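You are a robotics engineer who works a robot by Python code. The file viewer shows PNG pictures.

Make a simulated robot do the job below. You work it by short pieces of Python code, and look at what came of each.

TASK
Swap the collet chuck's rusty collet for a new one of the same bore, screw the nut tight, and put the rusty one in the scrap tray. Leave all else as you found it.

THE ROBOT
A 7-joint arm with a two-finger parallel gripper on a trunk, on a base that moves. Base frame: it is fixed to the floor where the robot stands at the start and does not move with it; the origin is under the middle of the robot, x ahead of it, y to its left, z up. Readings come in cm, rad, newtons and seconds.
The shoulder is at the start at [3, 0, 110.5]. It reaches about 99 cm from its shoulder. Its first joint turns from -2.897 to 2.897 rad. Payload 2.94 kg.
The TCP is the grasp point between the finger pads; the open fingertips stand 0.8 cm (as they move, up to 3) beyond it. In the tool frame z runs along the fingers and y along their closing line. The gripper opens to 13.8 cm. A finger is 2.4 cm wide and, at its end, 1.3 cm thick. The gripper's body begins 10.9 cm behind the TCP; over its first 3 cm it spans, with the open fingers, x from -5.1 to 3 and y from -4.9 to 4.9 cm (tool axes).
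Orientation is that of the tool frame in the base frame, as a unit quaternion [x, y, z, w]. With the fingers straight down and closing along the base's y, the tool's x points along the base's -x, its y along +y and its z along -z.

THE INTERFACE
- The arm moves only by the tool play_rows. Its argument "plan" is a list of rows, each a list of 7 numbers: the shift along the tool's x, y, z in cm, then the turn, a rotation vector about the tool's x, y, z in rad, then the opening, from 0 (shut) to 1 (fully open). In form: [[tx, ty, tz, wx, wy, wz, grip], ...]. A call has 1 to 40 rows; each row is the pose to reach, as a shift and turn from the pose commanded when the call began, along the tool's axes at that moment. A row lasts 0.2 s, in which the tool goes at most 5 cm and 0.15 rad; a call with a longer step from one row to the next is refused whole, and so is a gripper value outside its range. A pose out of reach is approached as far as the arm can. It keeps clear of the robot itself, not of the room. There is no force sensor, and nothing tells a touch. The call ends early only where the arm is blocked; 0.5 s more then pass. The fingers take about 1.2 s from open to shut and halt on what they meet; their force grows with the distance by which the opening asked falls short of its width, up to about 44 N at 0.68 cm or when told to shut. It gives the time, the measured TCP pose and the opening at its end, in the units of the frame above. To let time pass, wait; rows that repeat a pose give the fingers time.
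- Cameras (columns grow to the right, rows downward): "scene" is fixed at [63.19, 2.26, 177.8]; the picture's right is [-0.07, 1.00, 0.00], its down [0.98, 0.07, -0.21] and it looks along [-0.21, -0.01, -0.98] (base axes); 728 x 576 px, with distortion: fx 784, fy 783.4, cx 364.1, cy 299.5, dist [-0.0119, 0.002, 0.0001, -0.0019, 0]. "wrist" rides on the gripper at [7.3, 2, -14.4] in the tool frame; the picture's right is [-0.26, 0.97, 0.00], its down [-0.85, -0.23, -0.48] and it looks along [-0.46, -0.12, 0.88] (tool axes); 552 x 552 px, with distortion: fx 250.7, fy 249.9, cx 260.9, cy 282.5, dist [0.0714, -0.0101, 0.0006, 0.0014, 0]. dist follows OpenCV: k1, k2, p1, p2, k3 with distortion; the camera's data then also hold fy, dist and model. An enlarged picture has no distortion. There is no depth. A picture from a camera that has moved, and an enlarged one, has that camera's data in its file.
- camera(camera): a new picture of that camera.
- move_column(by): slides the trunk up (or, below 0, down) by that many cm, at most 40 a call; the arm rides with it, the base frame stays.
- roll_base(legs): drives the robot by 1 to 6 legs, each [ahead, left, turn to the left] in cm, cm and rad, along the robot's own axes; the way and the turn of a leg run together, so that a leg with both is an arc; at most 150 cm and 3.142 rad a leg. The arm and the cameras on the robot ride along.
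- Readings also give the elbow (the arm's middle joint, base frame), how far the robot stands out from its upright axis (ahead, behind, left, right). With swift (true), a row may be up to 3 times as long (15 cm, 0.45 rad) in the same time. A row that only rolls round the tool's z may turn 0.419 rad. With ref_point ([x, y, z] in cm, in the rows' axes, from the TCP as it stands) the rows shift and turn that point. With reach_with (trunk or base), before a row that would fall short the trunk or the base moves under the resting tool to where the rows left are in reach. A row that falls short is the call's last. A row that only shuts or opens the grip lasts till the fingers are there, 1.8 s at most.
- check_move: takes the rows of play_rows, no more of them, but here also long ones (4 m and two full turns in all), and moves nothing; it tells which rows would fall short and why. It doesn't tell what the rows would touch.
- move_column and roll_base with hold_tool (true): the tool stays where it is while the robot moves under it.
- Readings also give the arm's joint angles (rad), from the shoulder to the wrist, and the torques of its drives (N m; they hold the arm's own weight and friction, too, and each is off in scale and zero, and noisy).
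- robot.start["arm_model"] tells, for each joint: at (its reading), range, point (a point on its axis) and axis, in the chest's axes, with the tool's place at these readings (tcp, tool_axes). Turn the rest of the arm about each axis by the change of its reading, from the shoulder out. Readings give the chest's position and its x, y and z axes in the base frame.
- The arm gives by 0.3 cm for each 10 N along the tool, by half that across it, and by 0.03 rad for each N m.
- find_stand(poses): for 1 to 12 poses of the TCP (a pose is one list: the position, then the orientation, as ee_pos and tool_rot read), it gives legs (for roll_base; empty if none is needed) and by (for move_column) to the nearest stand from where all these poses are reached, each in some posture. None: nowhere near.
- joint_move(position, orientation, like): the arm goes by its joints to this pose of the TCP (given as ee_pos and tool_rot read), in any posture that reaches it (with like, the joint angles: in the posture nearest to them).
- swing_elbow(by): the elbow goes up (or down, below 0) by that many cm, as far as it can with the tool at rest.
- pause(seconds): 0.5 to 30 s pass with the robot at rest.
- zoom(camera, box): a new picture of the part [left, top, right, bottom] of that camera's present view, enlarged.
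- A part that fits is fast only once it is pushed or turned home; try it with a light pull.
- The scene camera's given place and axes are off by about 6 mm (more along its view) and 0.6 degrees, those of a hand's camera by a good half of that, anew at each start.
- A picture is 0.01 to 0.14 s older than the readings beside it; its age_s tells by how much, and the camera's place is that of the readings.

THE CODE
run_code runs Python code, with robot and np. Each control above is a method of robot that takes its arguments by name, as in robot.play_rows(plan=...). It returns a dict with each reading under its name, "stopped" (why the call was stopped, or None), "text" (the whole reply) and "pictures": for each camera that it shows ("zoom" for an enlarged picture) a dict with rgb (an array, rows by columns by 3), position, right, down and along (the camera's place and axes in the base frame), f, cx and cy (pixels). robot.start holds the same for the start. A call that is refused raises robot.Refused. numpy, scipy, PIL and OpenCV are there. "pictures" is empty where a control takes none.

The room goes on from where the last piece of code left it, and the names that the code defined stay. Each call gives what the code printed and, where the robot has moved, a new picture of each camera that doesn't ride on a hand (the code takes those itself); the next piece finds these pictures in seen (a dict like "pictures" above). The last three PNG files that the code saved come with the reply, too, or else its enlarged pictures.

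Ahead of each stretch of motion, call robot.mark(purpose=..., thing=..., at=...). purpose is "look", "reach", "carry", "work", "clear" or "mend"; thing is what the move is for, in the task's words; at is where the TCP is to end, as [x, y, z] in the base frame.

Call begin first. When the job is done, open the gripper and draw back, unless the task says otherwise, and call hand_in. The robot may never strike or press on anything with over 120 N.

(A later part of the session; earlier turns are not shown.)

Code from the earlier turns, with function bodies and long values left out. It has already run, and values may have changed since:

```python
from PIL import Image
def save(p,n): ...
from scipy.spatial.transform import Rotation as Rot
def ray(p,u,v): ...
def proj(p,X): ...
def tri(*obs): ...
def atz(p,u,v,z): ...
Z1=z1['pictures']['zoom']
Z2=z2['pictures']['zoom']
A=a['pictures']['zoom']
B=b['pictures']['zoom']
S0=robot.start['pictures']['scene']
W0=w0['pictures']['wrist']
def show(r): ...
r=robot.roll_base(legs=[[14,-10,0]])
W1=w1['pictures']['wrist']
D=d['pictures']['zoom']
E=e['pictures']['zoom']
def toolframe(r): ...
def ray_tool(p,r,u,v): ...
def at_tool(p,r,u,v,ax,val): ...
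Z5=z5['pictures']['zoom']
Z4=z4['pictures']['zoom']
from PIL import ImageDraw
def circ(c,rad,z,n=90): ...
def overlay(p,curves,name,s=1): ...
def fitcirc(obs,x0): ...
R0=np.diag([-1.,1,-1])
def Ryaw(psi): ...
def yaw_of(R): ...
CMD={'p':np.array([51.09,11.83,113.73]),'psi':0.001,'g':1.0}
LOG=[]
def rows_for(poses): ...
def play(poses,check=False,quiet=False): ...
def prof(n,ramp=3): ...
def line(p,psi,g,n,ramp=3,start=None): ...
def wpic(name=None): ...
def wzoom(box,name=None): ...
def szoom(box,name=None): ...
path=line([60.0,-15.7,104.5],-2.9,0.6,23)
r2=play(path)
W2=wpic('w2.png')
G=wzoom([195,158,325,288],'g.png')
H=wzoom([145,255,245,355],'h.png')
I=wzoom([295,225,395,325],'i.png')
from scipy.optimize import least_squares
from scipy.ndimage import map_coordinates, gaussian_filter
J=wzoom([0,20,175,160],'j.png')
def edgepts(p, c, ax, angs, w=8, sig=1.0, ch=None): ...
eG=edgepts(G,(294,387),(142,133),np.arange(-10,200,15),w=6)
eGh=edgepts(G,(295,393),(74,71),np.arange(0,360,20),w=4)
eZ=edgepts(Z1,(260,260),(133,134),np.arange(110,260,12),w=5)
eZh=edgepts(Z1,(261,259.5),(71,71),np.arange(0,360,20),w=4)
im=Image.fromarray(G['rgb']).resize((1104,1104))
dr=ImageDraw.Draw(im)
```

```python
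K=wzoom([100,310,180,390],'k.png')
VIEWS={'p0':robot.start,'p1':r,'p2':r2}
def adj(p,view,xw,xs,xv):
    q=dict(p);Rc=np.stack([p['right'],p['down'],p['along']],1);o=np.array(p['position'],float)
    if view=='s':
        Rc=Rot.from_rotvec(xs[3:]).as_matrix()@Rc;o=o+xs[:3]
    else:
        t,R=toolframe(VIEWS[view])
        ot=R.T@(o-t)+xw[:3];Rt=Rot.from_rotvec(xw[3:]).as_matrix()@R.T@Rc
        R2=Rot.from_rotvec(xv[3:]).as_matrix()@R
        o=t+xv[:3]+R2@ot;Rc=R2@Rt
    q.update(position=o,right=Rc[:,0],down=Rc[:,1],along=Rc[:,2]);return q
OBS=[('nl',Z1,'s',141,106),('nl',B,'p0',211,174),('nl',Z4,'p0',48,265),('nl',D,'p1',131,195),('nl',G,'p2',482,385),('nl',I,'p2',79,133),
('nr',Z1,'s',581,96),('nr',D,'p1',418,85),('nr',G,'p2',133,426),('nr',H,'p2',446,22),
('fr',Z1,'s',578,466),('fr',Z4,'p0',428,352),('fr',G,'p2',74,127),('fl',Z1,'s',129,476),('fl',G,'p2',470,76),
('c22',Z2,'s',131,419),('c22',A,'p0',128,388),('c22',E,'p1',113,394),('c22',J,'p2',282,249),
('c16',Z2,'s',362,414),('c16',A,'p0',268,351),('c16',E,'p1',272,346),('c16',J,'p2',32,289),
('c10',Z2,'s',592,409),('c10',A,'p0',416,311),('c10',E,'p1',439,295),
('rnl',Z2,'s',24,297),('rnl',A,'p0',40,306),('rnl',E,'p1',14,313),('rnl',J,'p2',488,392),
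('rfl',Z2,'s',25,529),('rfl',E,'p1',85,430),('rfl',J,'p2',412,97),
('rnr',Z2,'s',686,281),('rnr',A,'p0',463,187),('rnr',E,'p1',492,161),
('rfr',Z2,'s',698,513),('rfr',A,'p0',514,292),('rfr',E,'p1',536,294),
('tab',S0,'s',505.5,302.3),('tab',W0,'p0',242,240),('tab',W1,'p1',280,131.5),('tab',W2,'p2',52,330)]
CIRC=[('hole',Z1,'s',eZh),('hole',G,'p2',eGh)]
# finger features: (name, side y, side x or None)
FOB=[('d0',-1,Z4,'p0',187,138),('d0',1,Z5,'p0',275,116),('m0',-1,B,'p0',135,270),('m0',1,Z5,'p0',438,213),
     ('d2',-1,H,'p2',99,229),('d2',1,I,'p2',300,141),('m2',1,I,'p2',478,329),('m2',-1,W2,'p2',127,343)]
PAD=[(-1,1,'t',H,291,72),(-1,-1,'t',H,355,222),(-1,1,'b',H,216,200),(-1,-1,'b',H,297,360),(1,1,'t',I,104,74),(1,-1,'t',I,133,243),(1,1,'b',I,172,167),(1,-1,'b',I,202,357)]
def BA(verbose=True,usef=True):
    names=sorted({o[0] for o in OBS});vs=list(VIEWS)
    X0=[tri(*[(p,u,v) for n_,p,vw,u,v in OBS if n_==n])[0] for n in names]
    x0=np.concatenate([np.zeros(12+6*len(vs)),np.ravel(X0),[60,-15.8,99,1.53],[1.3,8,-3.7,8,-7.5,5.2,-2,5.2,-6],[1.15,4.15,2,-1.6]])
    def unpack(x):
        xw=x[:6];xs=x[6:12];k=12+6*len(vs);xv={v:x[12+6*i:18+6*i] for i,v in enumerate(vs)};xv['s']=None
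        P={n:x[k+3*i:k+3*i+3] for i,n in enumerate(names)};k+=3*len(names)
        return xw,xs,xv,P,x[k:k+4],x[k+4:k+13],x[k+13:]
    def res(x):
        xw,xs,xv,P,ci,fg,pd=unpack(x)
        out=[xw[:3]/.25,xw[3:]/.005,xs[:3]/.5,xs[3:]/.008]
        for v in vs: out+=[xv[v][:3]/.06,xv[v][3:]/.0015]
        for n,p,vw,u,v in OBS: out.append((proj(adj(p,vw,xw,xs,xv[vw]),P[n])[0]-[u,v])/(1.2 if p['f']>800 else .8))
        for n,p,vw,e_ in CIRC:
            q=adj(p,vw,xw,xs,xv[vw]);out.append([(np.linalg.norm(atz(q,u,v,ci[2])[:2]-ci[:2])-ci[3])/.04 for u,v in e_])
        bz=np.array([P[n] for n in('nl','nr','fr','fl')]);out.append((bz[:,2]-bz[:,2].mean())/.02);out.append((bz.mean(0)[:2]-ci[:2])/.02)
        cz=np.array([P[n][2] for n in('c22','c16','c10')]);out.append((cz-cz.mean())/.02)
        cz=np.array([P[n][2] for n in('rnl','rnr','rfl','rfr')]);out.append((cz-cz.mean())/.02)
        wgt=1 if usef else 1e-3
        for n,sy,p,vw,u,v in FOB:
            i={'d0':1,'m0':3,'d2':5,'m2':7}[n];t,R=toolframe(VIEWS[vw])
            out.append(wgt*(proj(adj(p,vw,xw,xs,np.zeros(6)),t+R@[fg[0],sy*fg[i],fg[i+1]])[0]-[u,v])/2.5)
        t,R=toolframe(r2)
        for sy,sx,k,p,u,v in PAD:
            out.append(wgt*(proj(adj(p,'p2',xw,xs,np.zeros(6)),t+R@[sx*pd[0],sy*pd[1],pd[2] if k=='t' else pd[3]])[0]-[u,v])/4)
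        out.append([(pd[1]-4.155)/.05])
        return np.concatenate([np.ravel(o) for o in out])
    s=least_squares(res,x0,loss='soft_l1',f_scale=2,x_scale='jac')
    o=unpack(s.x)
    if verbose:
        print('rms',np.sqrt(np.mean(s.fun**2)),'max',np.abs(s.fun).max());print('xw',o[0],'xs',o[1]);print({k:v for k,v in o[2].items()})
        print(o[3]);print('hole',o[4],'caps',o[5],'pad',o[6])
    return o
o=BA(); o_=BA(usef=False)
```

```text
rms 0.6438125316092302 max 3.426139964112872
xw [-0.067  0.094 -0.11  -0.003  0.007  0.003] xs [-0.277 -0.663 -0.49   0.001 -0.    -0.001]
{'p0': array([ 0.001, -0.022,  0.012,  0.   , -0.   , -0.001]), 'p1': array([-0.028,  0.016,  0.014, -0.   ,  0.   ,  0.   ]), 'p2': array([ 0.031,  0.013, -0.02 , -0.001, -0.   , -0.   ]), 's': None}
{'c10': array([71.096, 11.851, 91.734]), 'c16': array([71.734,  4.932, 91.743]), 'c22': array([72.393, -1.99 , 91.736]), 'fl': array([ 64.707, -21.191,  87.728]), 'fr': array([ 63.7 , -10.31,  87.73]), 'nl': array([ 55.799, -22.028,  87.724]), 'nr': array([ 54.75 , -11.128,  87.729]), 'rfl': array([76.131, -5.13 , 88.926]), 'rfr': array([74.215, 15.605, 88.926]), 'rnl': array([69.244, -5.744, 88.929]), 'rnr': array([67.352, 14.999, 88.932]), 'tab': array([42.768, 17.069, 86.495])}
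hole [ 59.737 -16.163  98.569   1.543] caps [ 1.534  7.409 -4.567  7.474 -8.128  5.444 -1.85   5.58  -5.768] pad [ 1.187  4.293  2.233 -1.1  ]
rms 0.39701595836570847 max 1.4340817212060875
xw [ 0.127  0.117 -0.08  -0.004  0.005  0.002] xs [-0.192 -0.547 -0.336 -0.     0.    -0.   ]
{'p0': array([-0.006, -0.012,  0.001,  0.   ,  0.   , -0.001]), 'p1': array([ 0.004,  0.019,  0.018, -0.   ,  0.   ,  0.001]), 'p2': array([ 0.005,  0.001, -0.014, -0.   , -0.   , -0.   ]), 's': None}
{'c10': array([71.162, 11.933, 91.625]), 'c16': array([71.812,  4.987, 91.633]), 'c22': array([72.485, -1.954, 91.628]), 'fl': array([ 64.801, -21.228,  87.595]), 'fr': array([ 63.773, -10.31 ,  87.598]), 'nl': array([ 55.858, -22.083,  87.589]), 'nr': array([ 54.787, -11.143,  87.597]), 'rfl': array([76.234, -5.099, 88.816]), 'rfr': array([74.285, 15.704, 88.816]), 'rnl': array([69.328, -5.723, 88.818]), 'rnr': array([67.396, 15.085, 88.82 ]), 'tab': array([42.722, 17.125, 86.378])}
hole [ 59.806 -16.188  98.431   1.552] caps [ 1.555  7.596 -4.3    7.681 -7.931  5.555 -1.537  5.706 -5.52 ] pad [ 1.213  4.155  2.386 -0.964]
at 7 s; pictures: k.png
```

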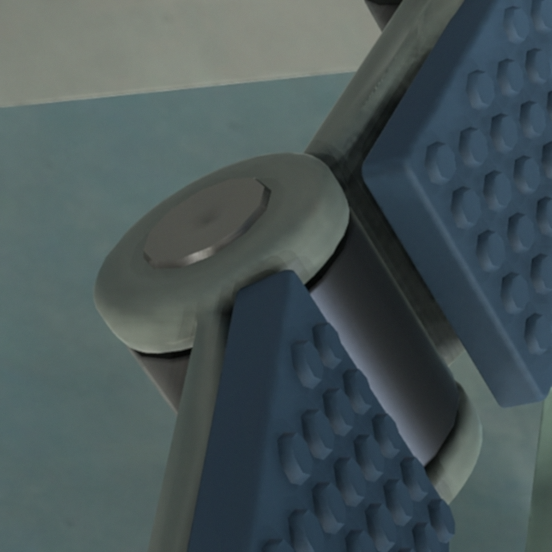

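```python
AX=np.array([59.77,-16.17]); OFF=np.array([0.14,0.,0.])
def at(z,xy=None): 
    xy=AX if xy is None else xy
    return np.array([xy[0],xy[1],z])+OFF
robot.mark(purpose='reach',thing='nut of the collet chuck',at=[59.77,-16.17,98.4])
path=[]
p0=CMD['p'].copy();tg=at(98.4)
for s in prof(6,2):
    sx=min(1,s*2)
    path.append((np.array([p0[0]+(tg[0]-p0[0])*sx,p0[1]+(tg[1]-p0[1])*sx,p0[2]+(tg[2]-p0[2])*s]),-2.9-0.25*s,0.6-0.1*s))
path+=[(tg,-3.15,0.0)]
r3=play(path)
W3=wpic('w3.png'); L=wzoom([170,195,340,365],'l.png')
```

```text
t 9.3 stopped None pos [ 59.71 -16.29  98.41] err [-0.2  -0.12  0.01] dpsi -0.002 tilt [0.002 0.002] gap 5.9
   q [-0.449, 0.358, -0.705, 1.934, 0.288, 0.949, 2.758] tau [0.67, -12.94, -4.23, -7.34, -0.71, -0.36, 0.06]
at 9 s; pictures: scene, w3.png, l.png
```

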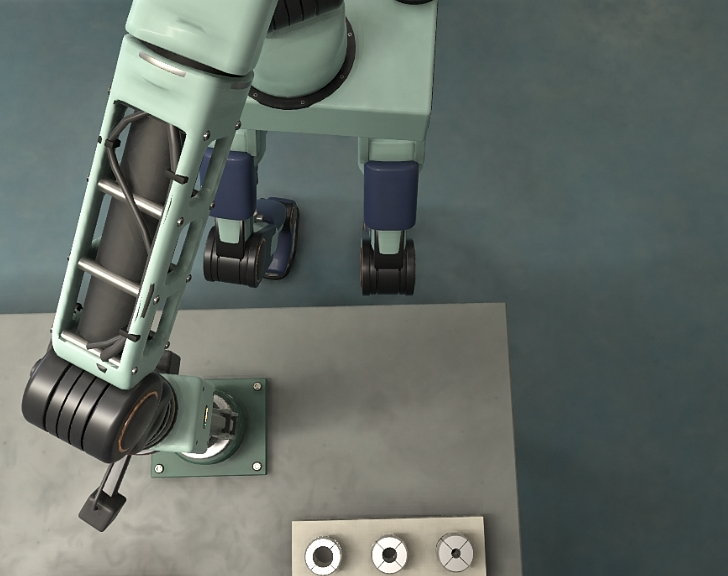

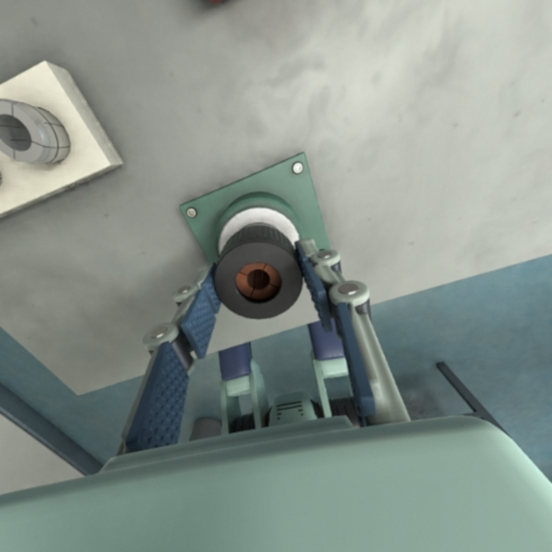

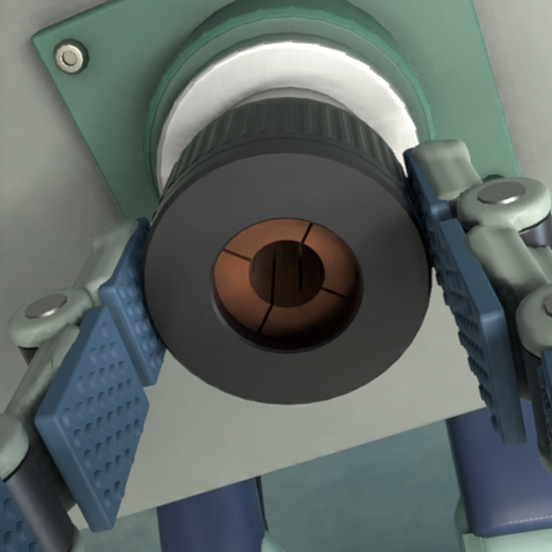

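```python
def ellpts(p,c3,rad,n=24,w=5,angs=None,sig=1.0):
    im=gaussian_filter(p['rgb'].astype(float),(sig,sig,0));out=[]
    a=np.radians(np.arange(0,360,360/n) if angs is None else np.array(angs))
    X=np.stack([c3[0]+rad*np.cos(a),c3[1]+rad*np.sin(a),np.full(len(a),c3[2])],1);Q=proj(p,X);c=proj(p,c3)[0]
    for q in Q:
        nn=(q-c)/np.linalg.norm(q-c);s=np.arange(-w,w+.01,.25);P=q+s[:,None]*nn
        v=np.stack([map_coordinates(im[...,k],[P[:,1],P[:,0]],order=1) for k in range(3)],1)
        g=np.linalg.norm(np.gradient(v,axis=0),axis=1);out.append(P[np.argmax(g)])
    return np.array(out)
def dots(p,pts,name,s=2):
    im=Image.fromarray(p['rgb']);im=im.resize((im.width*s,im.height*s),Image.LANCZOS);dr=ImageDraw.Draw(im)
    for q in pts: 
        q=(np.array(q)+.5)*s-.5; dr.ellipse([q[0]-2,q[1]-2,q[0]+2,q[1]+2],fill='lime')
    im.save(name)
XW=(o[0]+o_[0])/2
VIEWS['p3']=r3
La=adj(L,'p3',XW,None,np.zeros(6))
eL=edgepts(L,(288,285),(76,68),np.arange(0,360,20),w=4)
eLo=edgepts(L,(288,279),(143,125),np.arange(20,165,12),w=5)
dots(L,np.vstack([eL,eLo]),'o.png')
def fitz(p,e_,rad):
    def res(x): return [np.linalg.norm(atz(p,u,v,x[2])[:2]-x[:2])-rad for u,v in e_]
    s=least_squares(res,[*AX,98.5],loss='soft_l1',f_scale=.02);return s.x,np.std(s.fun).round(3)
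x,sd=fitz(La,eL,1.547);t,R=toolframe(r3);print(x,sd,'tool',R.T@(x-t))
P=np.array([atz(La,u,v,x[2])[:2] for u,v in eLo]);s=least_squares(lambda y:np.linalg.norm(P-y[:2],axis=1)-y[2],[60,-15.6,2]);print(s.x)
OBS+=[('fr',L,'p3',69,57),('fl',W3,'p3',297.5,168)]
CIRC.append(('hole',L,'p3',eL))
o=BA(); o_=BA(usef=False)
```

```text
[ 59.642 -16.082  98.212] 0.026 tool [-0.07  -0.206  0.198]
[ 59.682 -16.053   2.957]
rms 0.6639617636082786 max 3.4852254180079854
xw [-0.017  0.092 -0.113 -0.004  0.006  0.003] xs [-0.311 -0.61  -0.495  0.    -0.001 -0.001]
{'p0': array([-0.001, -0.02 ,  0.005, -0.   , -0.   , -0.001]), 'p1': array([-0.024,  0.019,  0.009, -0.   ,  0.001,  0.001]), 'p2': array([ 0.02 ,  0.042, -0.033, -0.   , -0.   , -0.   ]), 'p3': array([ 0.009, -0.032,  0.024, -0.001,  0.001, -0.   ]), 's': None}
{'c10': array([71.106, 11.886, 91.723]), 'c16': array([71.743,  4.962, 91.731]), 'c22': array([72.403, -1.96 , 91.724]), 'fl': array([ 64.719, -21.166,  87.707]), 'fr': array([ 63.713, -10.273,  87.712]), 'nl': array([ 55.806, -22.006,  87.7  ]), 'nr': array([ 54.754, -11.102,  87.708]), 'rfl': array([76.142, -5.1  , 88.915]), 'rfr': array([74.227, 15.642, 88.916]), 'rnl': array([69.255, -5.714, 88.918]), 'rnr': array([67.36 , 15.034, 88.92 ]), 'tab': array([42.764, 17.101, 86.477])}
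hole [ 59.739 -16.142  98.505   1.538] caps [ 1.547  7.446 -4.522  7.514 -8.098  5.467 -1.802  5.603 -5.732] pad [ 1.193  4.312  2.304 -1.041]
rms 0.4500871810209234 max 2.2427693034090646
xw [ 0.174  0.136 -0.074 -0.004  0.004  0.001] xs [-0.21  -0.511 -0.303 -0.    -0.    -0.   ]
{'p0': array([-0.009, -0.01 , -0.004,  0.   ,  0.   , -0.001]), 'p1': array([ 0.01 ,  0.017,  0.017, -0.   ,  0.   ,  0.001]), 'p2': array([ 0.004,  0.029, -0.024,  0.   , -0.   , -0.   ]), 'p3': array([-0.001, -0.029,  0.016, -0.001,  0.001, -0.   ]), 's': None}
{'c10': array([71.189, 11.971, 91.589]), 'c16': array([71.84 ,  5.017, 91.596]), 'c22': array([72.515, -1.93 , 91.592]), 'fl': array([ 64.829, -21.222,  87.548]), 'fr': array([ 63.801, -10.285,  87.554]), 'nl': array([ 55.875, -22.08 ,  87.541]), 'nr': array([ 54.8 , -11.13,  87.55]), 'rfl': array([76.267, -5.077, 88.778]), 'rfr': array([74.317, 15.747, 88.778]), 'rnl': array([69.356, -5.702, 88.78 ]), 'rnr': array([67.419, 15.126, 88.782]), 'tab': array([42.719, 17.163, 86.336])}
hole [ 59.821 -16.182  98.36    1.548] caps [ 1.516  7.701 -4.154  7.791 -7.833  5.623 -1.373  5.777 -5.4  ] pad [ 1.219  4.155  2.454 -0.907]
at 9 s; pictures: o.png
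```

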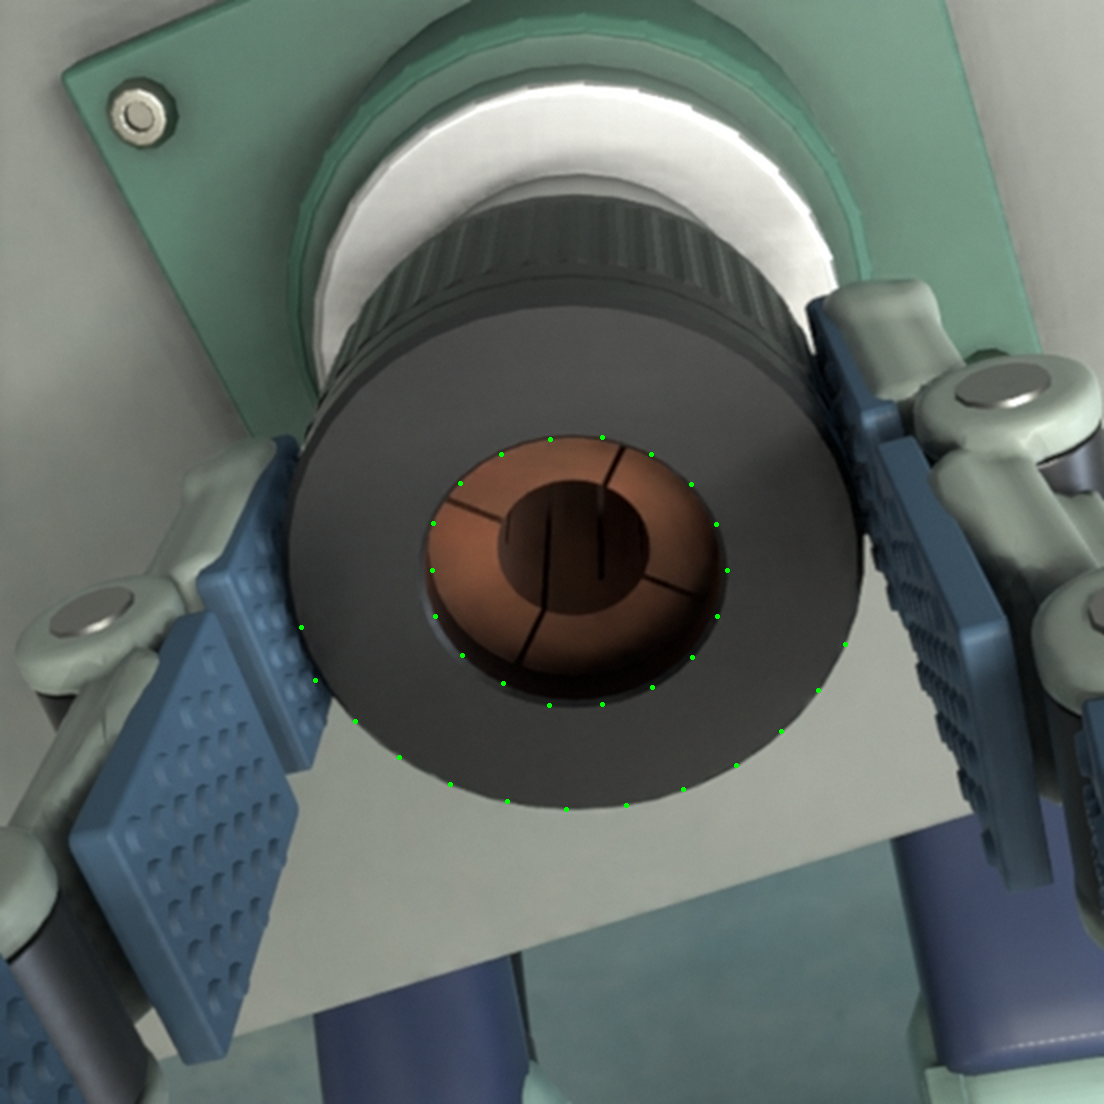

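```python
robot.mark(purpose='work',thing='nut of the collet chuck',at=[59.77,-16.17,98.5])
r4=play(line(at(98.45),-1.6,0.0,12,2))
W4=wpic('w4.png'); M=wzoom([170,195,340,365],'m.png')
```

```text
t 12.0 stopped None pos [ 59.77 -16.06  98.36] err [-0.14  0.11 -0.09] dpsi -0.008 tilt [-0.003  0.   ] gap 5.9
   q [-0.209, 0.309, -0.408, 1.93, 0.152, 0.934, 1.335] tau [1.87, -15.3, -3.74, -8.86, -0.94, -1.03, 0.01]
at 12 s; pictures: scene, w4.png, m.png
```

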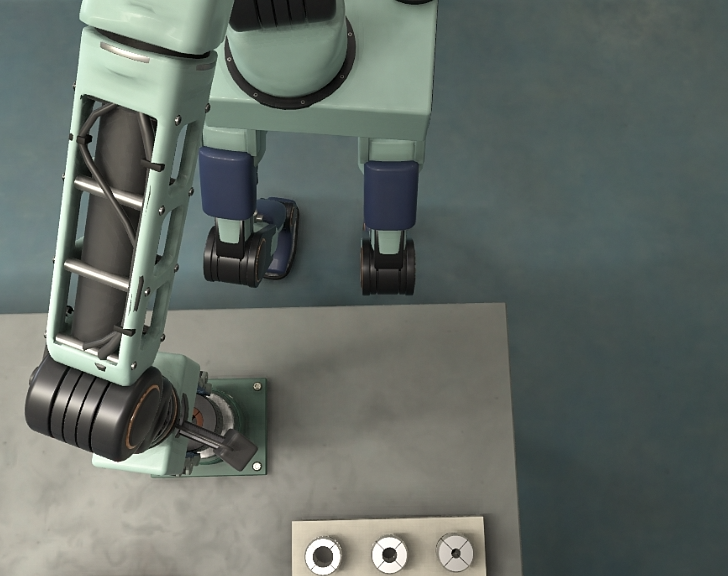

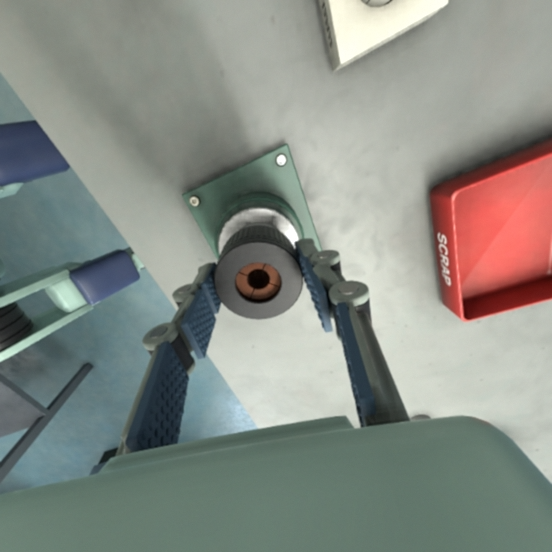

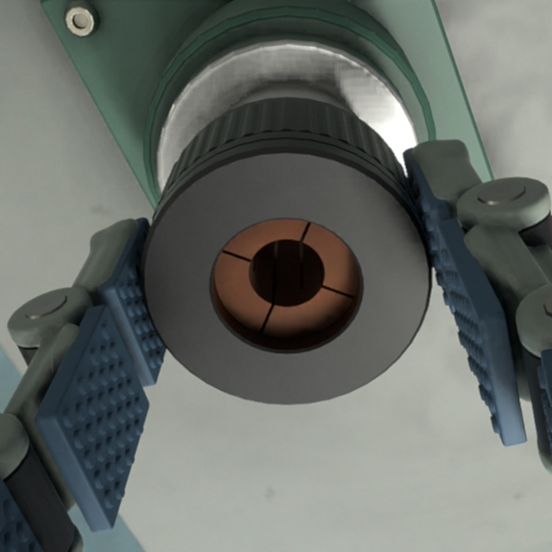

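```python
VIEWS['p4']=r4
OFF=np.array([0.12,0.03,0.])
r5=play(line(at(98.57),2.55,0.0,15,2))
W5=wpic('w5.png'); N=wzoom([170,195,340,365],'n.png')
```

```text
t 15.3 stopped None pos [ 59.7  -16.17  98.62] err [-0.19 -0.03  0.05] dpsi -0.001 tilt [ 0.002 -0.001] gap 5.9
   q [0.387, 0.295, 0.286, 1.934, -0.101, 0.925, -2.602] tau [-0.11, -15.55, 0.75, -9.28, 0.01, -0.78, 0.01]
at 15 s; pictures: scene, w5.png, n.png
```

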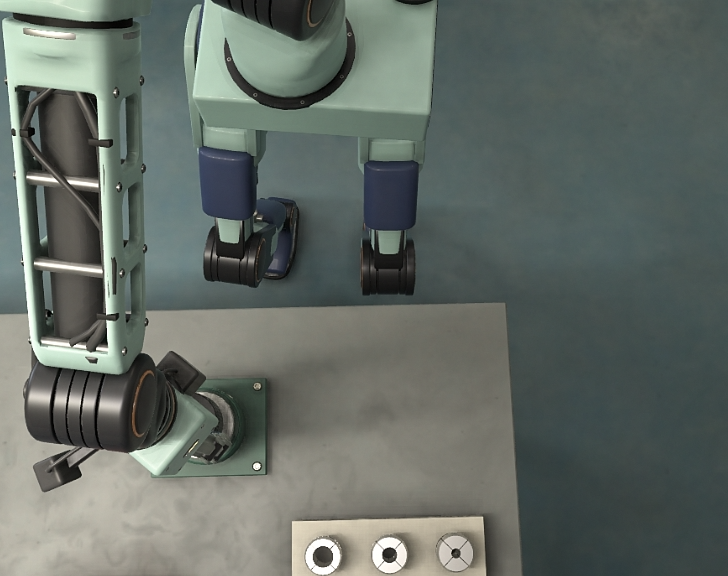

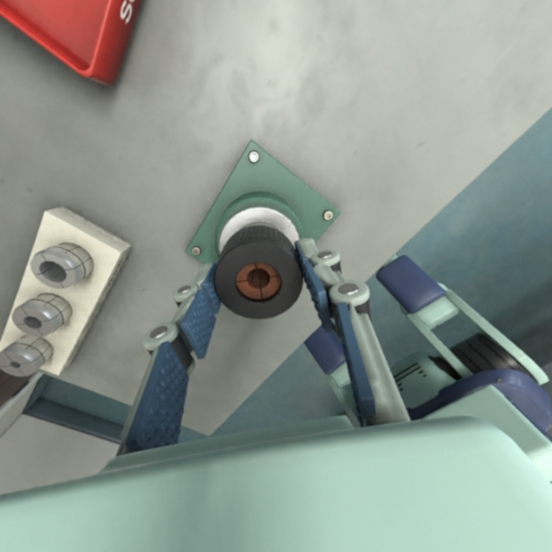

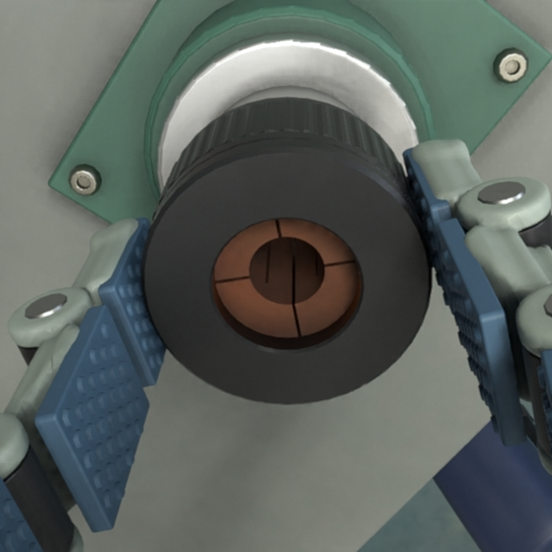

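```python
VIEWS['p5']=r5
N2=wzoom([0,195,140,385],'n2.png')
N3=wzoom([205,130,305,230],'n3.png')
r6=play(line(at(99.0),2.8,0.0,3,1))
O=wzoom([170,195,340,365],'o.png')
```

```text
t 16.2 stopped None pos [ 59.73 -16.15  98.63] err [-0.16 -0.01 -0.37] dpsi -0.000 tilt [-0.001  0.004] gap 5.9
   q [0.424, 0.298, 0.328, 1.929, -0.115, 0.934, -2.84] tau [-0.54, -20.3, 1.68, -11.89, 0.23, -0.74, -0.02]
at 16 s; pictures: scene, n2.png, n3.png, o.png
```

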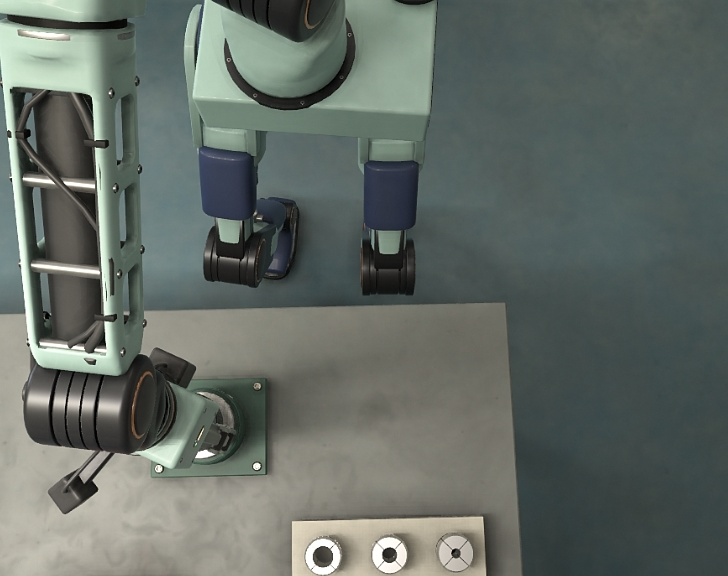

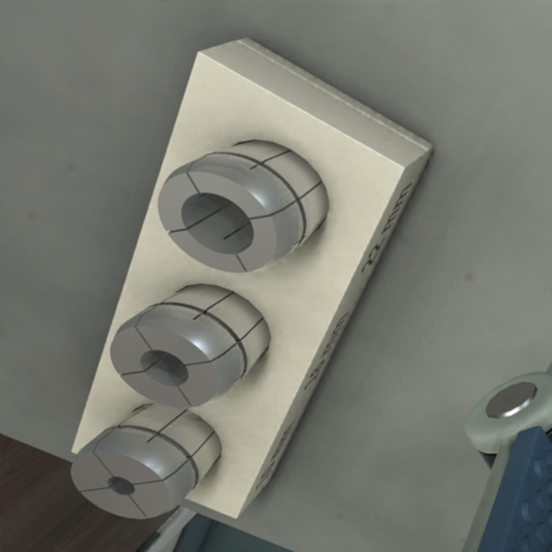

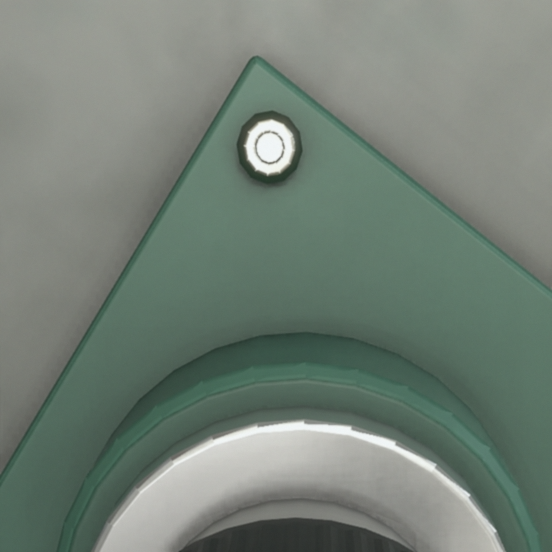

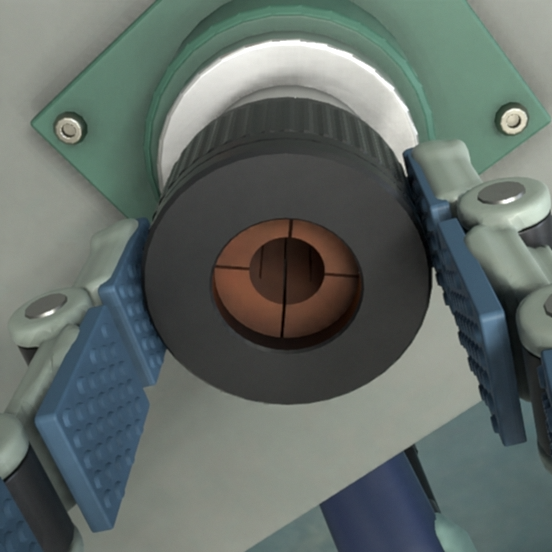

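```python
VIEWS['p6']=r6
OBS+=[('fr',M,'p4',81,20),('nr',W4,'p4',194,201.5)]
OBS=OBS[:-2]+[('nr',M,'p4',81,20),('fr',W4,'p4',281.5,160)]
OBS+=[('fr',N,'p5',83,181),('nl',N,'p5',512,67),('fl',N3,'p5',269.5,147),('fr',O,'p6',68,129),('nl',O,'p6',513,120),
      ('c22',N2,'p5',217,224),('c16',N2,'p5',164,368),('c10',N2,'p5',121,486),('rfl',N2,'p5',198,52),('rnl',N2,'p5',402,169),('rnr',N2,'p5',238,517)]
o=BA(); o_=BA(usef=False)
```

```text
rms 0.7089217237230739 max 4.295786185162118
xw [ 0.112  0.159 -0.088 -0.003  0.004  0.003] xs [-0.254 -0.513 -0.341 -0.001 -0.    -0.001]
{'p0': array([ 0.003, -0.022, -0.004, -0.   ,  0.   , -0.   ]), 'p1': array([-0.002,  0.008,  0.027, -0.001,  0.   ,  0.001]), 'p2': array([ 0.004, -0.005,  0.028, -0.001, -0.   ,  0.   ]), 'p3': array([-0.02 , -0.059,  0.04 , -0.001,  0.001, -0.   ]), 'p4': array([ 0.049,  0.107, -0.001,  0.001, -0.   , -0.   ]), 'p5': array([-0.082,  0.027, -0.061,  0.001,  0.001, -0.001]), 'p6': array([ 0.044, -0.027, -0.028, -0.   , -0.   , -0.   ]), 's': None}
{'c10': array([71.136, 11.892, 91.728]), 'c16': array([71.799,  4.943, 91.727]), 'c22': array([72.463, -1.997, 91.721]), 'fl': array([ 64.772, -21.246,  87.703]), 'fr': array([ 63.75 , -10.321,  87.712]), 'nl': array([ 55.832, -22.091,  87.699]), 'nr': array([ 54.778, -11.164,  87.705]), 'rfl': array([76.204, -5.137, 88.906]), 'rfr': array([74.264, 15.645, 88.906]), 'rnl': array([69.325, -5.745, 88.916]), 'rnr': array([67.356, 15.017, 88.9  ]), 'tab': array([42.749, 17.086, 86.501])}
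hole [ 59.777 -16.21   98.46    1.544] caps [ 1.524  7.622 -4.276  7.708 -7.922  5.584 -1.524  5.733 -5.518] pad [ 1.21   4.37   2.526 -0.85 ]
rms 0.5108785032264029 max 2.2674822693438843
xw [ 0.208  0.257 -0.044 -0.002  0.003  0.003] xs [-0.193 -0.475 -0.156 -0.001 -0.    -0.001]
{'p0': array([-0.011, -0.013, -0.008,  0.   ,  0.   , -0.001]), 'p1': array([ 0.008, -0.007,  0.036, -0.001,  0.   ,  0.001]), 'p2': array([-0.011,  0.001,  0.037, -0.   , -0.001,  0.001]), 'p3': array([-0.02 , -0.046,  0.031, -0.001,  0.001, -0.   ]), 'p4': array([ 0.017,  0.037,  0.007,  0.   , -0.   , -0.   ]), 'p5': array([-0.041,  0.048, -0.078,  0.001,  0.   , -0.001]), 'p6': array([ 0.066, -0.013, -0.033, -0.   , -0.   , -0.   ]), 's': None}
{'c10': array([71.213, 11.936, 91.601]), 'c16': array([71.878,  4.958, 91.599]), 'c22': array([72.544, -2.01 , 91.592]), 'fl': array([ 64.818, -21.33 ,  87.553]), 'fr': array([ 63.795, -10.359,  87.563]), 'nl': array([ 55.842, -22.176,  87.548]), 'nr': array([ 54.787, -11.201,  87.555]), 'rfl': array([76.293, -5.165, 88.77 ]), 'rfr': array([74.353, 15.699, 88.77 ]), 'rnl': array([69.391, -5.771, 88.779]), 'rnr': array([67.416, 15.072, 88.765]), 'tab': array([42.724, 17.153, 86.379])}
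hole [ 59.806 -16.272  98.327   1.553] caps [ 1.328  7.996 -3.737  8.093 -7.556  5.817 -0.906  5.983 -5.067] pad [ 1.224  4.155  2.532 -0.834]
at 16 s; pictures: none, as the robot has not moved
```

```python
XW=o[0].copy()
robot.mark(purpose='work',thing='nut of the collet chuck',at=[59.77,-16.17,98.7])
def unscrew_stroke(z0,rise=0.15,pull=0.35):
    zr=at(z0)
    path=[(zr,CMD['psi'],0.54)]
    path+=line(zr,-3.25,0.54,17,2,start=(zr,CMD['psi'],0.54))
    path+=[(zr,-3.25,0.0)]
    r=play(path)
    path=line(at(z0+rise),2.8,0.0,19,2)
    n=len(path)
    path=[(p+np.array([0,0,pull*max(0,(i-(n-5))/4)]),s,g) for i,(p,s,g) in enumerate(path)]
    return r,play(path)
ra,r7=unscrew_stroke(98.58)
P7=wzoom([170,195,340,365],'o.png')
```

```text
t 21.2 stopped None pos [ 59.85 -16.22  98.66] err [-0.04 -0.08  0.08] dpsi -0.010 tilt [0.002 0.004] gap 5.71
   q [-0.459, 0.358, -0.717, 1.929, 0.29, 0.958, 2.859] tau [0.09, -13.83, -2.72, -7.01, 0.12, -0.28, -0.03]
t 25.4 stopped None pos [ 59.88 -16.23  98.86] err [-0.01 -0.09 -0.22] dpsi -0.002 tilt [0.001 0.004] gap 5.71
   q [0.422, 0.293, 0.326, 1.929, -0.112, 0.935, -2.841] tau [-0.24, -18.36, 0.84, -9.74, -0.11, -0.33, 0.07]
at 25 s; pictures: scene, o.png
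```

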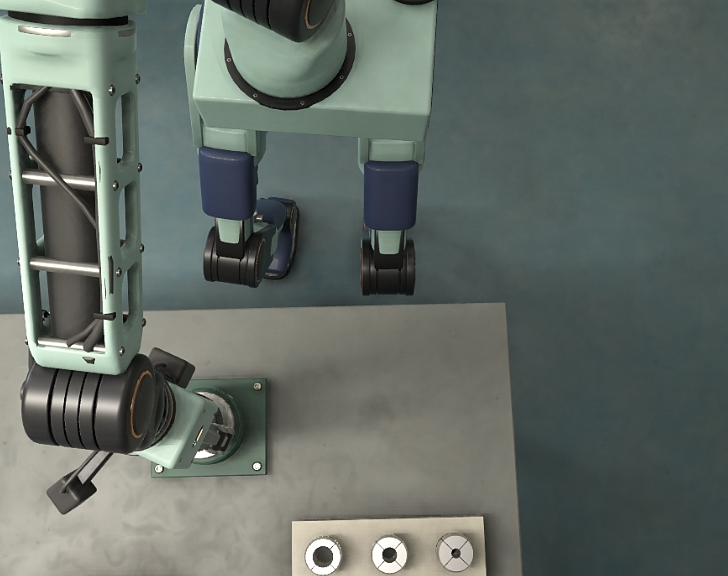

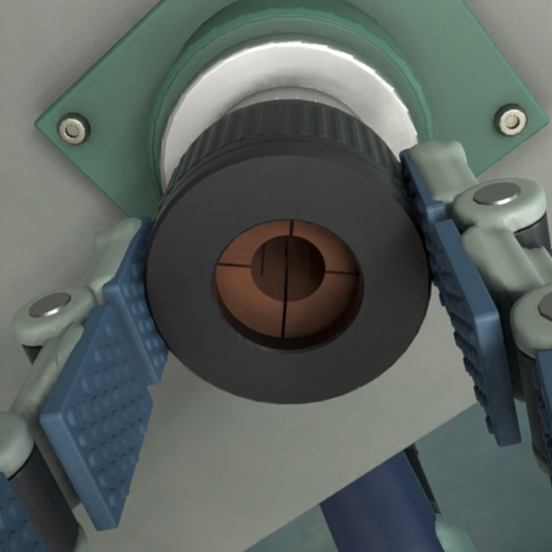

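```python
robot.mark(purpose='work',thing='nut of the collet chuck',at=[59.77,-16.17,99.0])
ra,r8=unscrew_stroke(98.74)
P8=wzoom([170,195,340,365],'o.png')
```

```text
t 30.3 stopped None pos [ 59.79 -16.15  98.95] err [-0.1  -0.01  0.21] dpsi -0.004 tilt [ 0.004 -0.   ] gap 5.88
   q [-0.456, 0.353, -0.71, 1.929, 0.283, 0.958, 2.864] tau [0.88, -13.16, -4.23, -7.4, -0.65, -0.44, 0.04]
t 34.5 stopped None pos [ 59.7  -16.2   99.02] err [-0.19 -0.06 -0.22] dpsi 0.002 tilt [ 0.002 -0.   ] gap 5.88
   q [0.421, 0.29, 0.326, 1.929, -0.112, 0.937, -2.845] tau [-0.23, -18.03, 0.78, -9.91, -0.2, -0.43, 0.04]
at 34 s; pictures: scene, o.png
```

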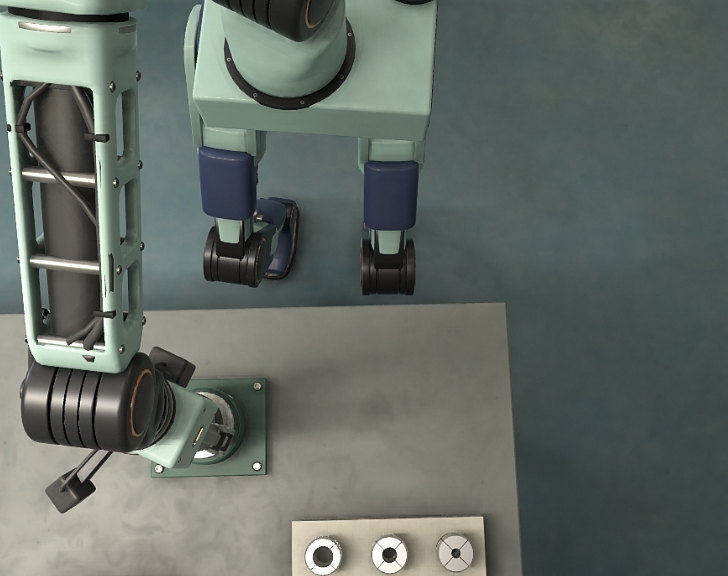

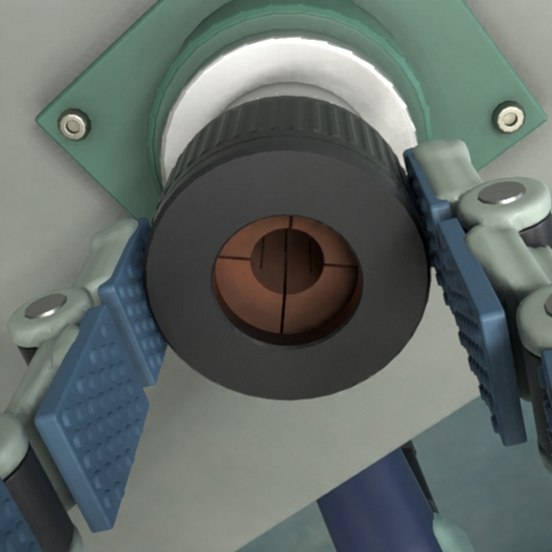

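```python
robot.mark(purpose='work',thing='nut of the collet chuck',at=[59.77,-16.17,99.1])
ra,r9=unscrew_stroke(98.8)
P9=wzoom([170,195,340,365],'o.png')
```

```text
t 39.4 stopped None pos [ 59.72 -16.34  98.81] err [-0.17 -0.2   0.01] dpsi -0.004 tilt [-0.    -0.002] gap 5.75
   q [-0.459, 0.353, -0.712, 1.927, 0.276, 0.96, 2.873] tau [-0.25, -13.27, -3.0, -7.3, 0.01, -0.08, 0.02]
t 43.6 stopped None pos [ 59.8  -16.23  99.12] err [-0.09 -0.09 -0.18] dpsi -0.000 tilt [-0.004 -0.001] gap 5.72
   q [0.417, 0.293, 0.325, 1.923, -0.113, 0.946, -2.84] tau [0.46, -18.71, 0.83, -10.07, -0.08, -0.26, -0.01]
at 44 s; pictures: scene, o.png
```

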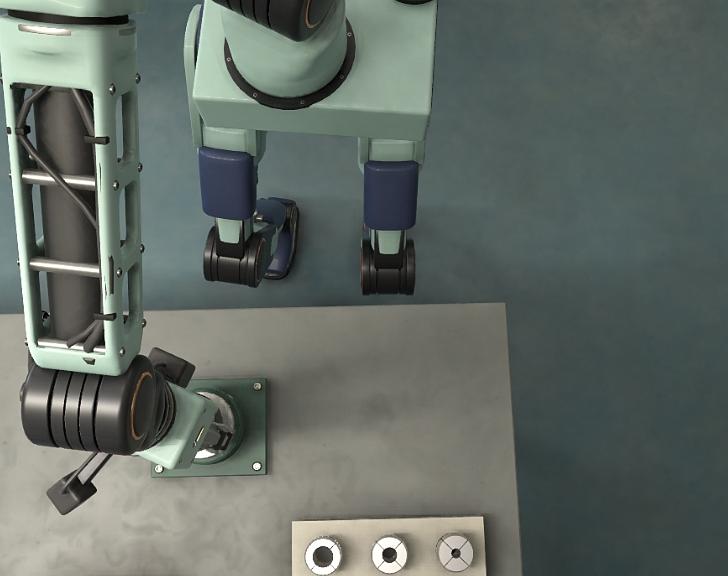

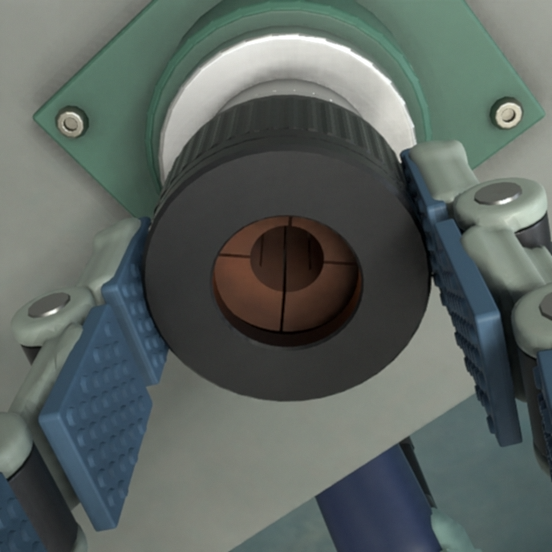

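```python
robot.mark(purpose='work',thing='nut of the collet chuck',at=[59.77,-16.17,99.3])
ra,r10=unscrew_stroke(98.92,pull=0.4)
P10=wzoom([170,195,340,365],'o.png')
```

```text
t 48.6 stopped None pos [ 59.81 -16.22  99.07] err [-0.08 -0.08  0.15] dpsi -0.004 tilt [0.004 0.002] gap 5.84
   q [-0.454, 0.346, -0.705, 1.927, 0.274, 0.962, 2.873] tau [-0.79, -12.79, -2.94, -7.23, -0.15, 0.01, 0.12]
t 52.9 stopped None pos [ 59.79 -16.29  99.58] err [-0.1  -0.15  0.11] dpsi -0.000 tilt [-0.    -0.002] gap 5.84
   q [0.415, 0.286, 0.321, 1.916, -0.108, 0.955, -2.847] tau [0.16, -15.84, 0.28, -8.24, 0.07, -0.03, 0.05]
at 53 s; pictures: scene, o.png
```

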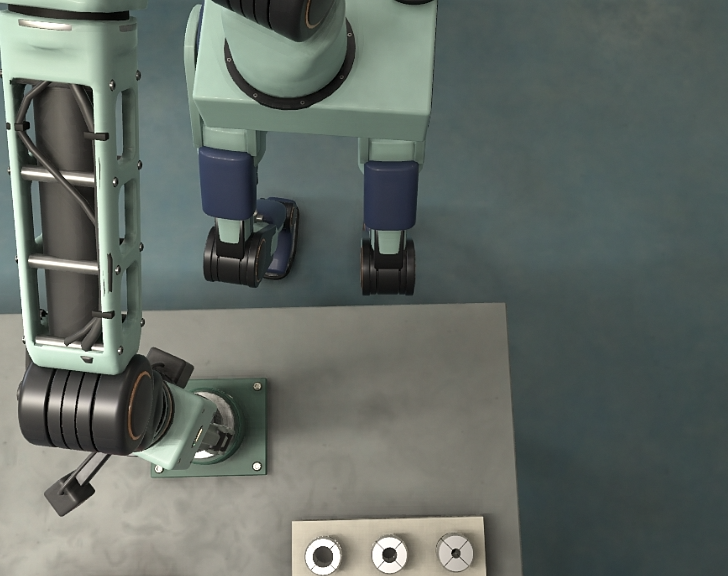

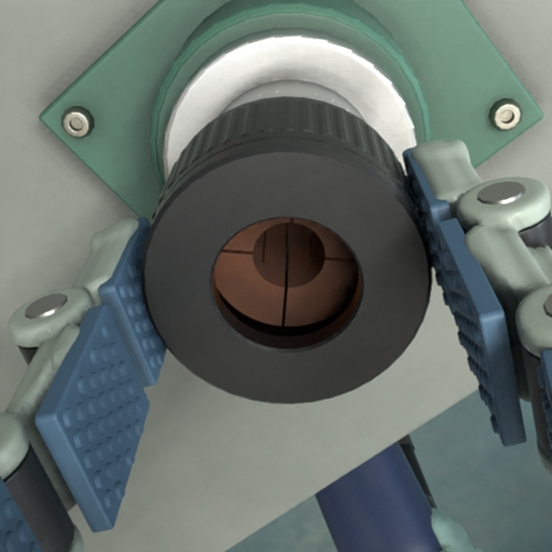

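```python
VIEWS['p10']=r10
Pa=adj(P10,'p10',XW,None,np.zeros(6))
eh=edgepts(P10,(287,284),(76,67),np.arange(-80,100,15),w=4)
eo=edgepts(P10,(288,278),(143,125),np.arange(30,155,12),w=5)
t,R=toolframe(r10)
def tool_ray(p,u,v,t,R):
    o1,d1=ray(p,u,v);return R.T@(o1-t),R.T@d1
for z in (-0.3,-0.1,0.1,0.3):
    pts=[]
    for u,v in eo:
        o1,d1=tool_ray(Pa,u,v,t,R);pts.append((o1+d1*(z-o1[2])/d1[2])[:2])
    pts=np.array(pts);s=least_squares(lambda y:np.linalg.norm(pts-y[:2],axis=1)-y[2],[0,0,2]);print(z,s.x)
def hit_cyl(p,u,v,t,R,c,rad):
    o1,d1=tool_ray(p,u,v,t,R);oo=o1[:2]-c;a_=d1[:2]@d1[:2];b_=2*oo@d1[:2];c_=oo@oo-rad**2
    s=(-b_-np.sqrt(b_*b_-4*a_*c_))/2/a_;return o1+s*d1
for uv in [(290,97),(290,130),(290,139),(290,152)]:
    print(uv,hit_cyl(Pa,*uv,t,R,np.array([0,0.]),2.97),hit_cyl(Pa,*uv,t,R,np.array([0,0.]),2.85))
for uv,y in [((143,219),-3.05),((405,150),3.05)]:
    o1,d1=tool_ray(Pa,*uv,t,R);print('tip',o1+d1*(1.2-o1[0])/d1[0])
Q=wzoom([225,205,295,275],'o.png')
```

```text
-0.3 [ 0.214 -0.044  2.86 ]
-0.1 [ 0.111 -0.075  2.9  ]
0.1 [ 0.008 -0.106  2.941]
0.3 [-0.095 -0.137  2.981]
(290, 97) [2.874 0.748 3.226] [2.759 0.713 3.664]
(290, 130) [2.87  0.764 0.874] [2.755 0.73  1.254]
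(290, 139) [2.869 0.768 0.325] [2.754 0.734 0.691]
(290, 152) [ 2.868  0.773 -0.412] [ 2.753  0.739 -0.065]
tip [ 1.2   -3.183  2.643]
tip [1.2   2.909 2.755]
at 53 s; pictures: o.png
```

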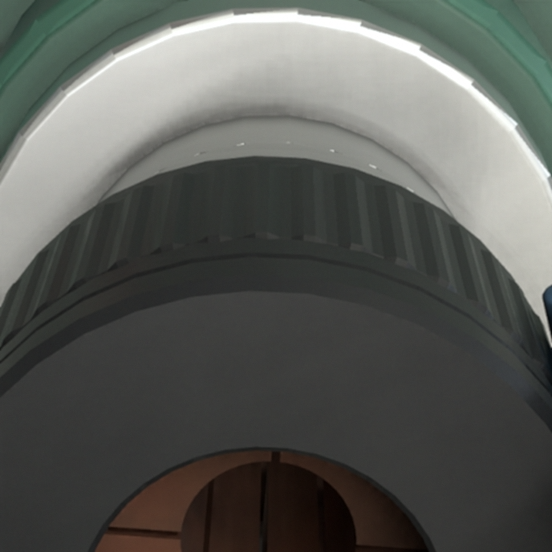

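```python
def smooth_path(wps,psi1,g=None,vmax=3.5,acc=0.7,rad=2.5,psi_span=(0,1),g_span=(0,1),vend=0.3,vstart=0.3):
    # rounded polyline from the commanded pose through wps; steps in cm per row
    P=[CMD['p'].copy()]+[np.array(w,float) for w in wps]
    pts=[P[0]]
    for i in range(1,len(P)-1):
        a_,b_,c_=P[i-1],P[i],P[i+1]
        ri=rad[i-1] if hasattr(rad,'__len__') else rad
        r1=min(ri,np.linalg.norm(b_-a_)*(0.5 if i>1 else .9));r2=min(ri,np.linalg.norm(c_-b_)*(0.5 if i<len(P)-2 else .9))
        s_=b_+(a_-b_)/np.linalg.norm(a_-b_)*r1;e_=b_+(c_-b_)/np.linalg.norm(c_-b_)*r2
        for u in np.linspace(0,1,12): pts.append((1-u)**2*s_+2*u*(1-u)*b_+u*u*e_)
    pts.append(P[-1]);pts=np.array(pts)
    S=np.r_[0,np.cumsum(np.linalg.norm(np.diff(pts,axis=0),axis=1))];Lt=S[-1]
    ss=np.linspace(0,Lt,400);v=np.minimum(vmax,np.minimum(np.sqrt(vstart**2+2*acc*ss),np.sqrt(vend**2+2*acc*0.6*(Lt-ss))))
    T=np.r_[0,np.cumsum(np.diff(ss)/(.5*(v[1:]+v[:-1])))]
    n=int(np.ceil(max(T[-1],abs(psi1-CMD['psi'])/0.125/(psi_span[1]-psi_span[0]))))
    g=CMD['g'] if g is None else g
    out=[]
    for k in range(1,n+1):
        s=np.interp(k/n*T[-1],T,ss);p=np.array([np.interp(s,S,pts[:,j]) for j in range(3)])
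        f1=np.clip((k/n-psi_span[0])/(psi_span[1]-psi_span[0]),0,1);f2=np.clip((k/n-g_span[0])/(g_span[1]-g_span[0]),0,1)
        out.append((p,CMD['psi']+(psi1-CMD['psi'])*f1,CMD['g']+(g-CMD['g'])*f2))
    return out
OFF=np.array([0.12,0.04,-0.04])
NUTXY=np.array([59.0,-1.5])
path=smooth_path([[*CMD['p'][:2],105.2],at(105.2,NUTXY),at(89.95,NUTXY)],2.8,rad=[2.0,5.0],acc=0.5)
print(len(path));print(np.array([p for p,_,_ in path]))
print(play(path,check=True)['text'])
robot.mark(purpose='carry',thing='nut of the collet chuck',at=[59,-1.5,89.95])
r11=play(path)
W11=wpic('w.png');P11=wzoom([170,195,340,365],'o.png');S11=szoom([140,365,280,490],'s.png')
```

```text
18
[[ 59.89  -16.14   99.987]
 [ 59.89  -16.14  100.962]
 [ 59.89  -16.14  102.396]
 [ 59.879 -15.936 104.261]
 [ 59.775 -13.944 105.194]
 [ 59.628 -11.137 105.186]
 [ 59.458  -7.898 105.178]
 [ 59.292  -4.739 104.985]
 [ 59.167  -2.348 103.467]
 [ 59.122  -1.501 101.015]
 [ 59.12   -1.46   98.665]
 [ 59.12   -1.46   96.588]
 [ 59.12   -1.46   94.787]
 [ 59.12   -1.46   93.261]
 [ 59.12   -1.46   92.011]
 [ 59.12   -1.46   91.035]
 [ 59.12   -1.46   90.335]
 [ 59.12   -1.46   89.91 ]]
every row is in reach
t 56.7 stopped None pos [59.14 -1.53 89.85] err [ 0.02 -0.07 -0.06] dpsi -0.002 tilt [-0.    -0.002] gap 5.84
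   q [0.122, 0.457, 0.386, 2.016, -0.255, 0.714, -2.377] tau [-0.02, -17.31, 1.39, -6.63, 0.04, -0.11, 0.03]
at 57 s; pictures: scene, w.png, o.png, s.png
```

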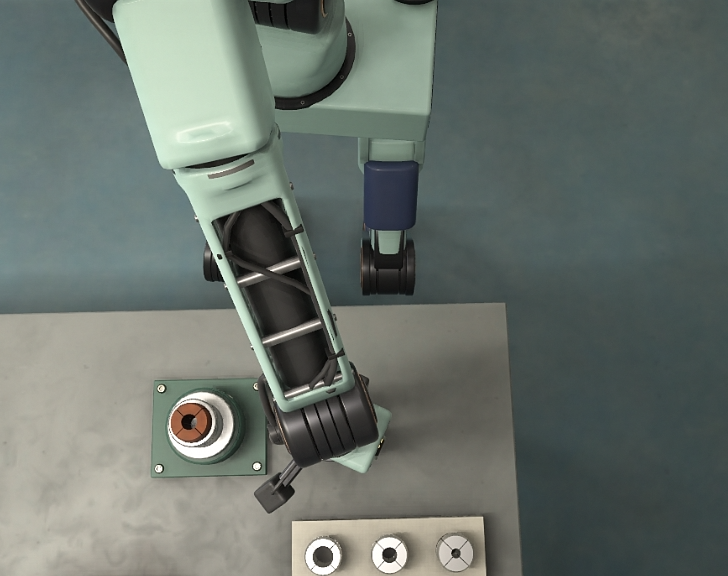

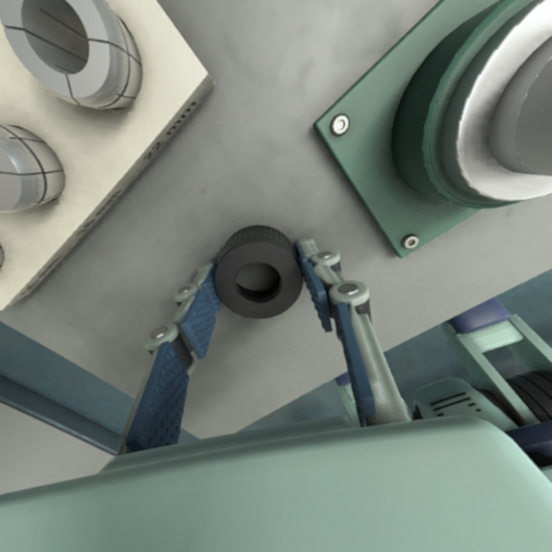

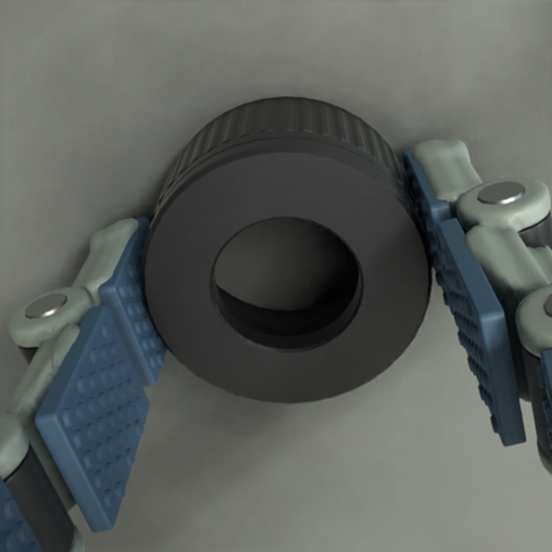

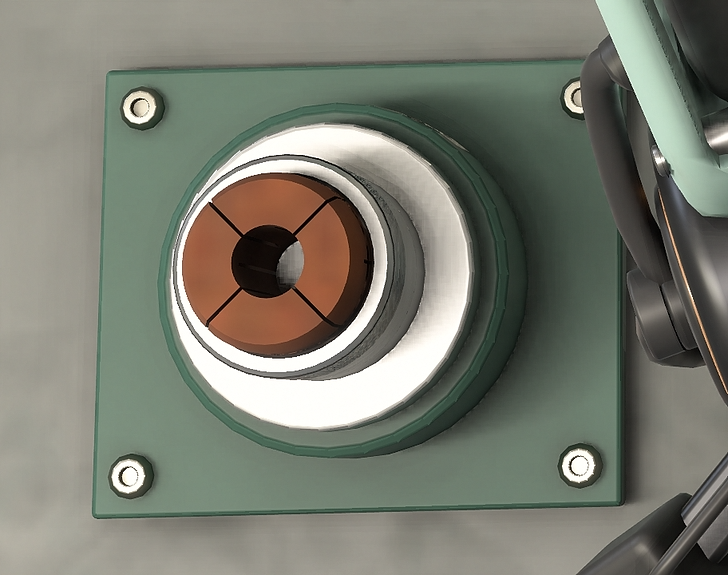

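```python
VIEWS['p11']=r11
T1=wzoom([300,95,440,265],'t1.png');T2=wzoom([0,0,230,230],'t2.png');T3=szoom([155,385,245,460],'t3.png')
```

```text
at 57 s; pictures: t1.png, t2.png, t3.png
```

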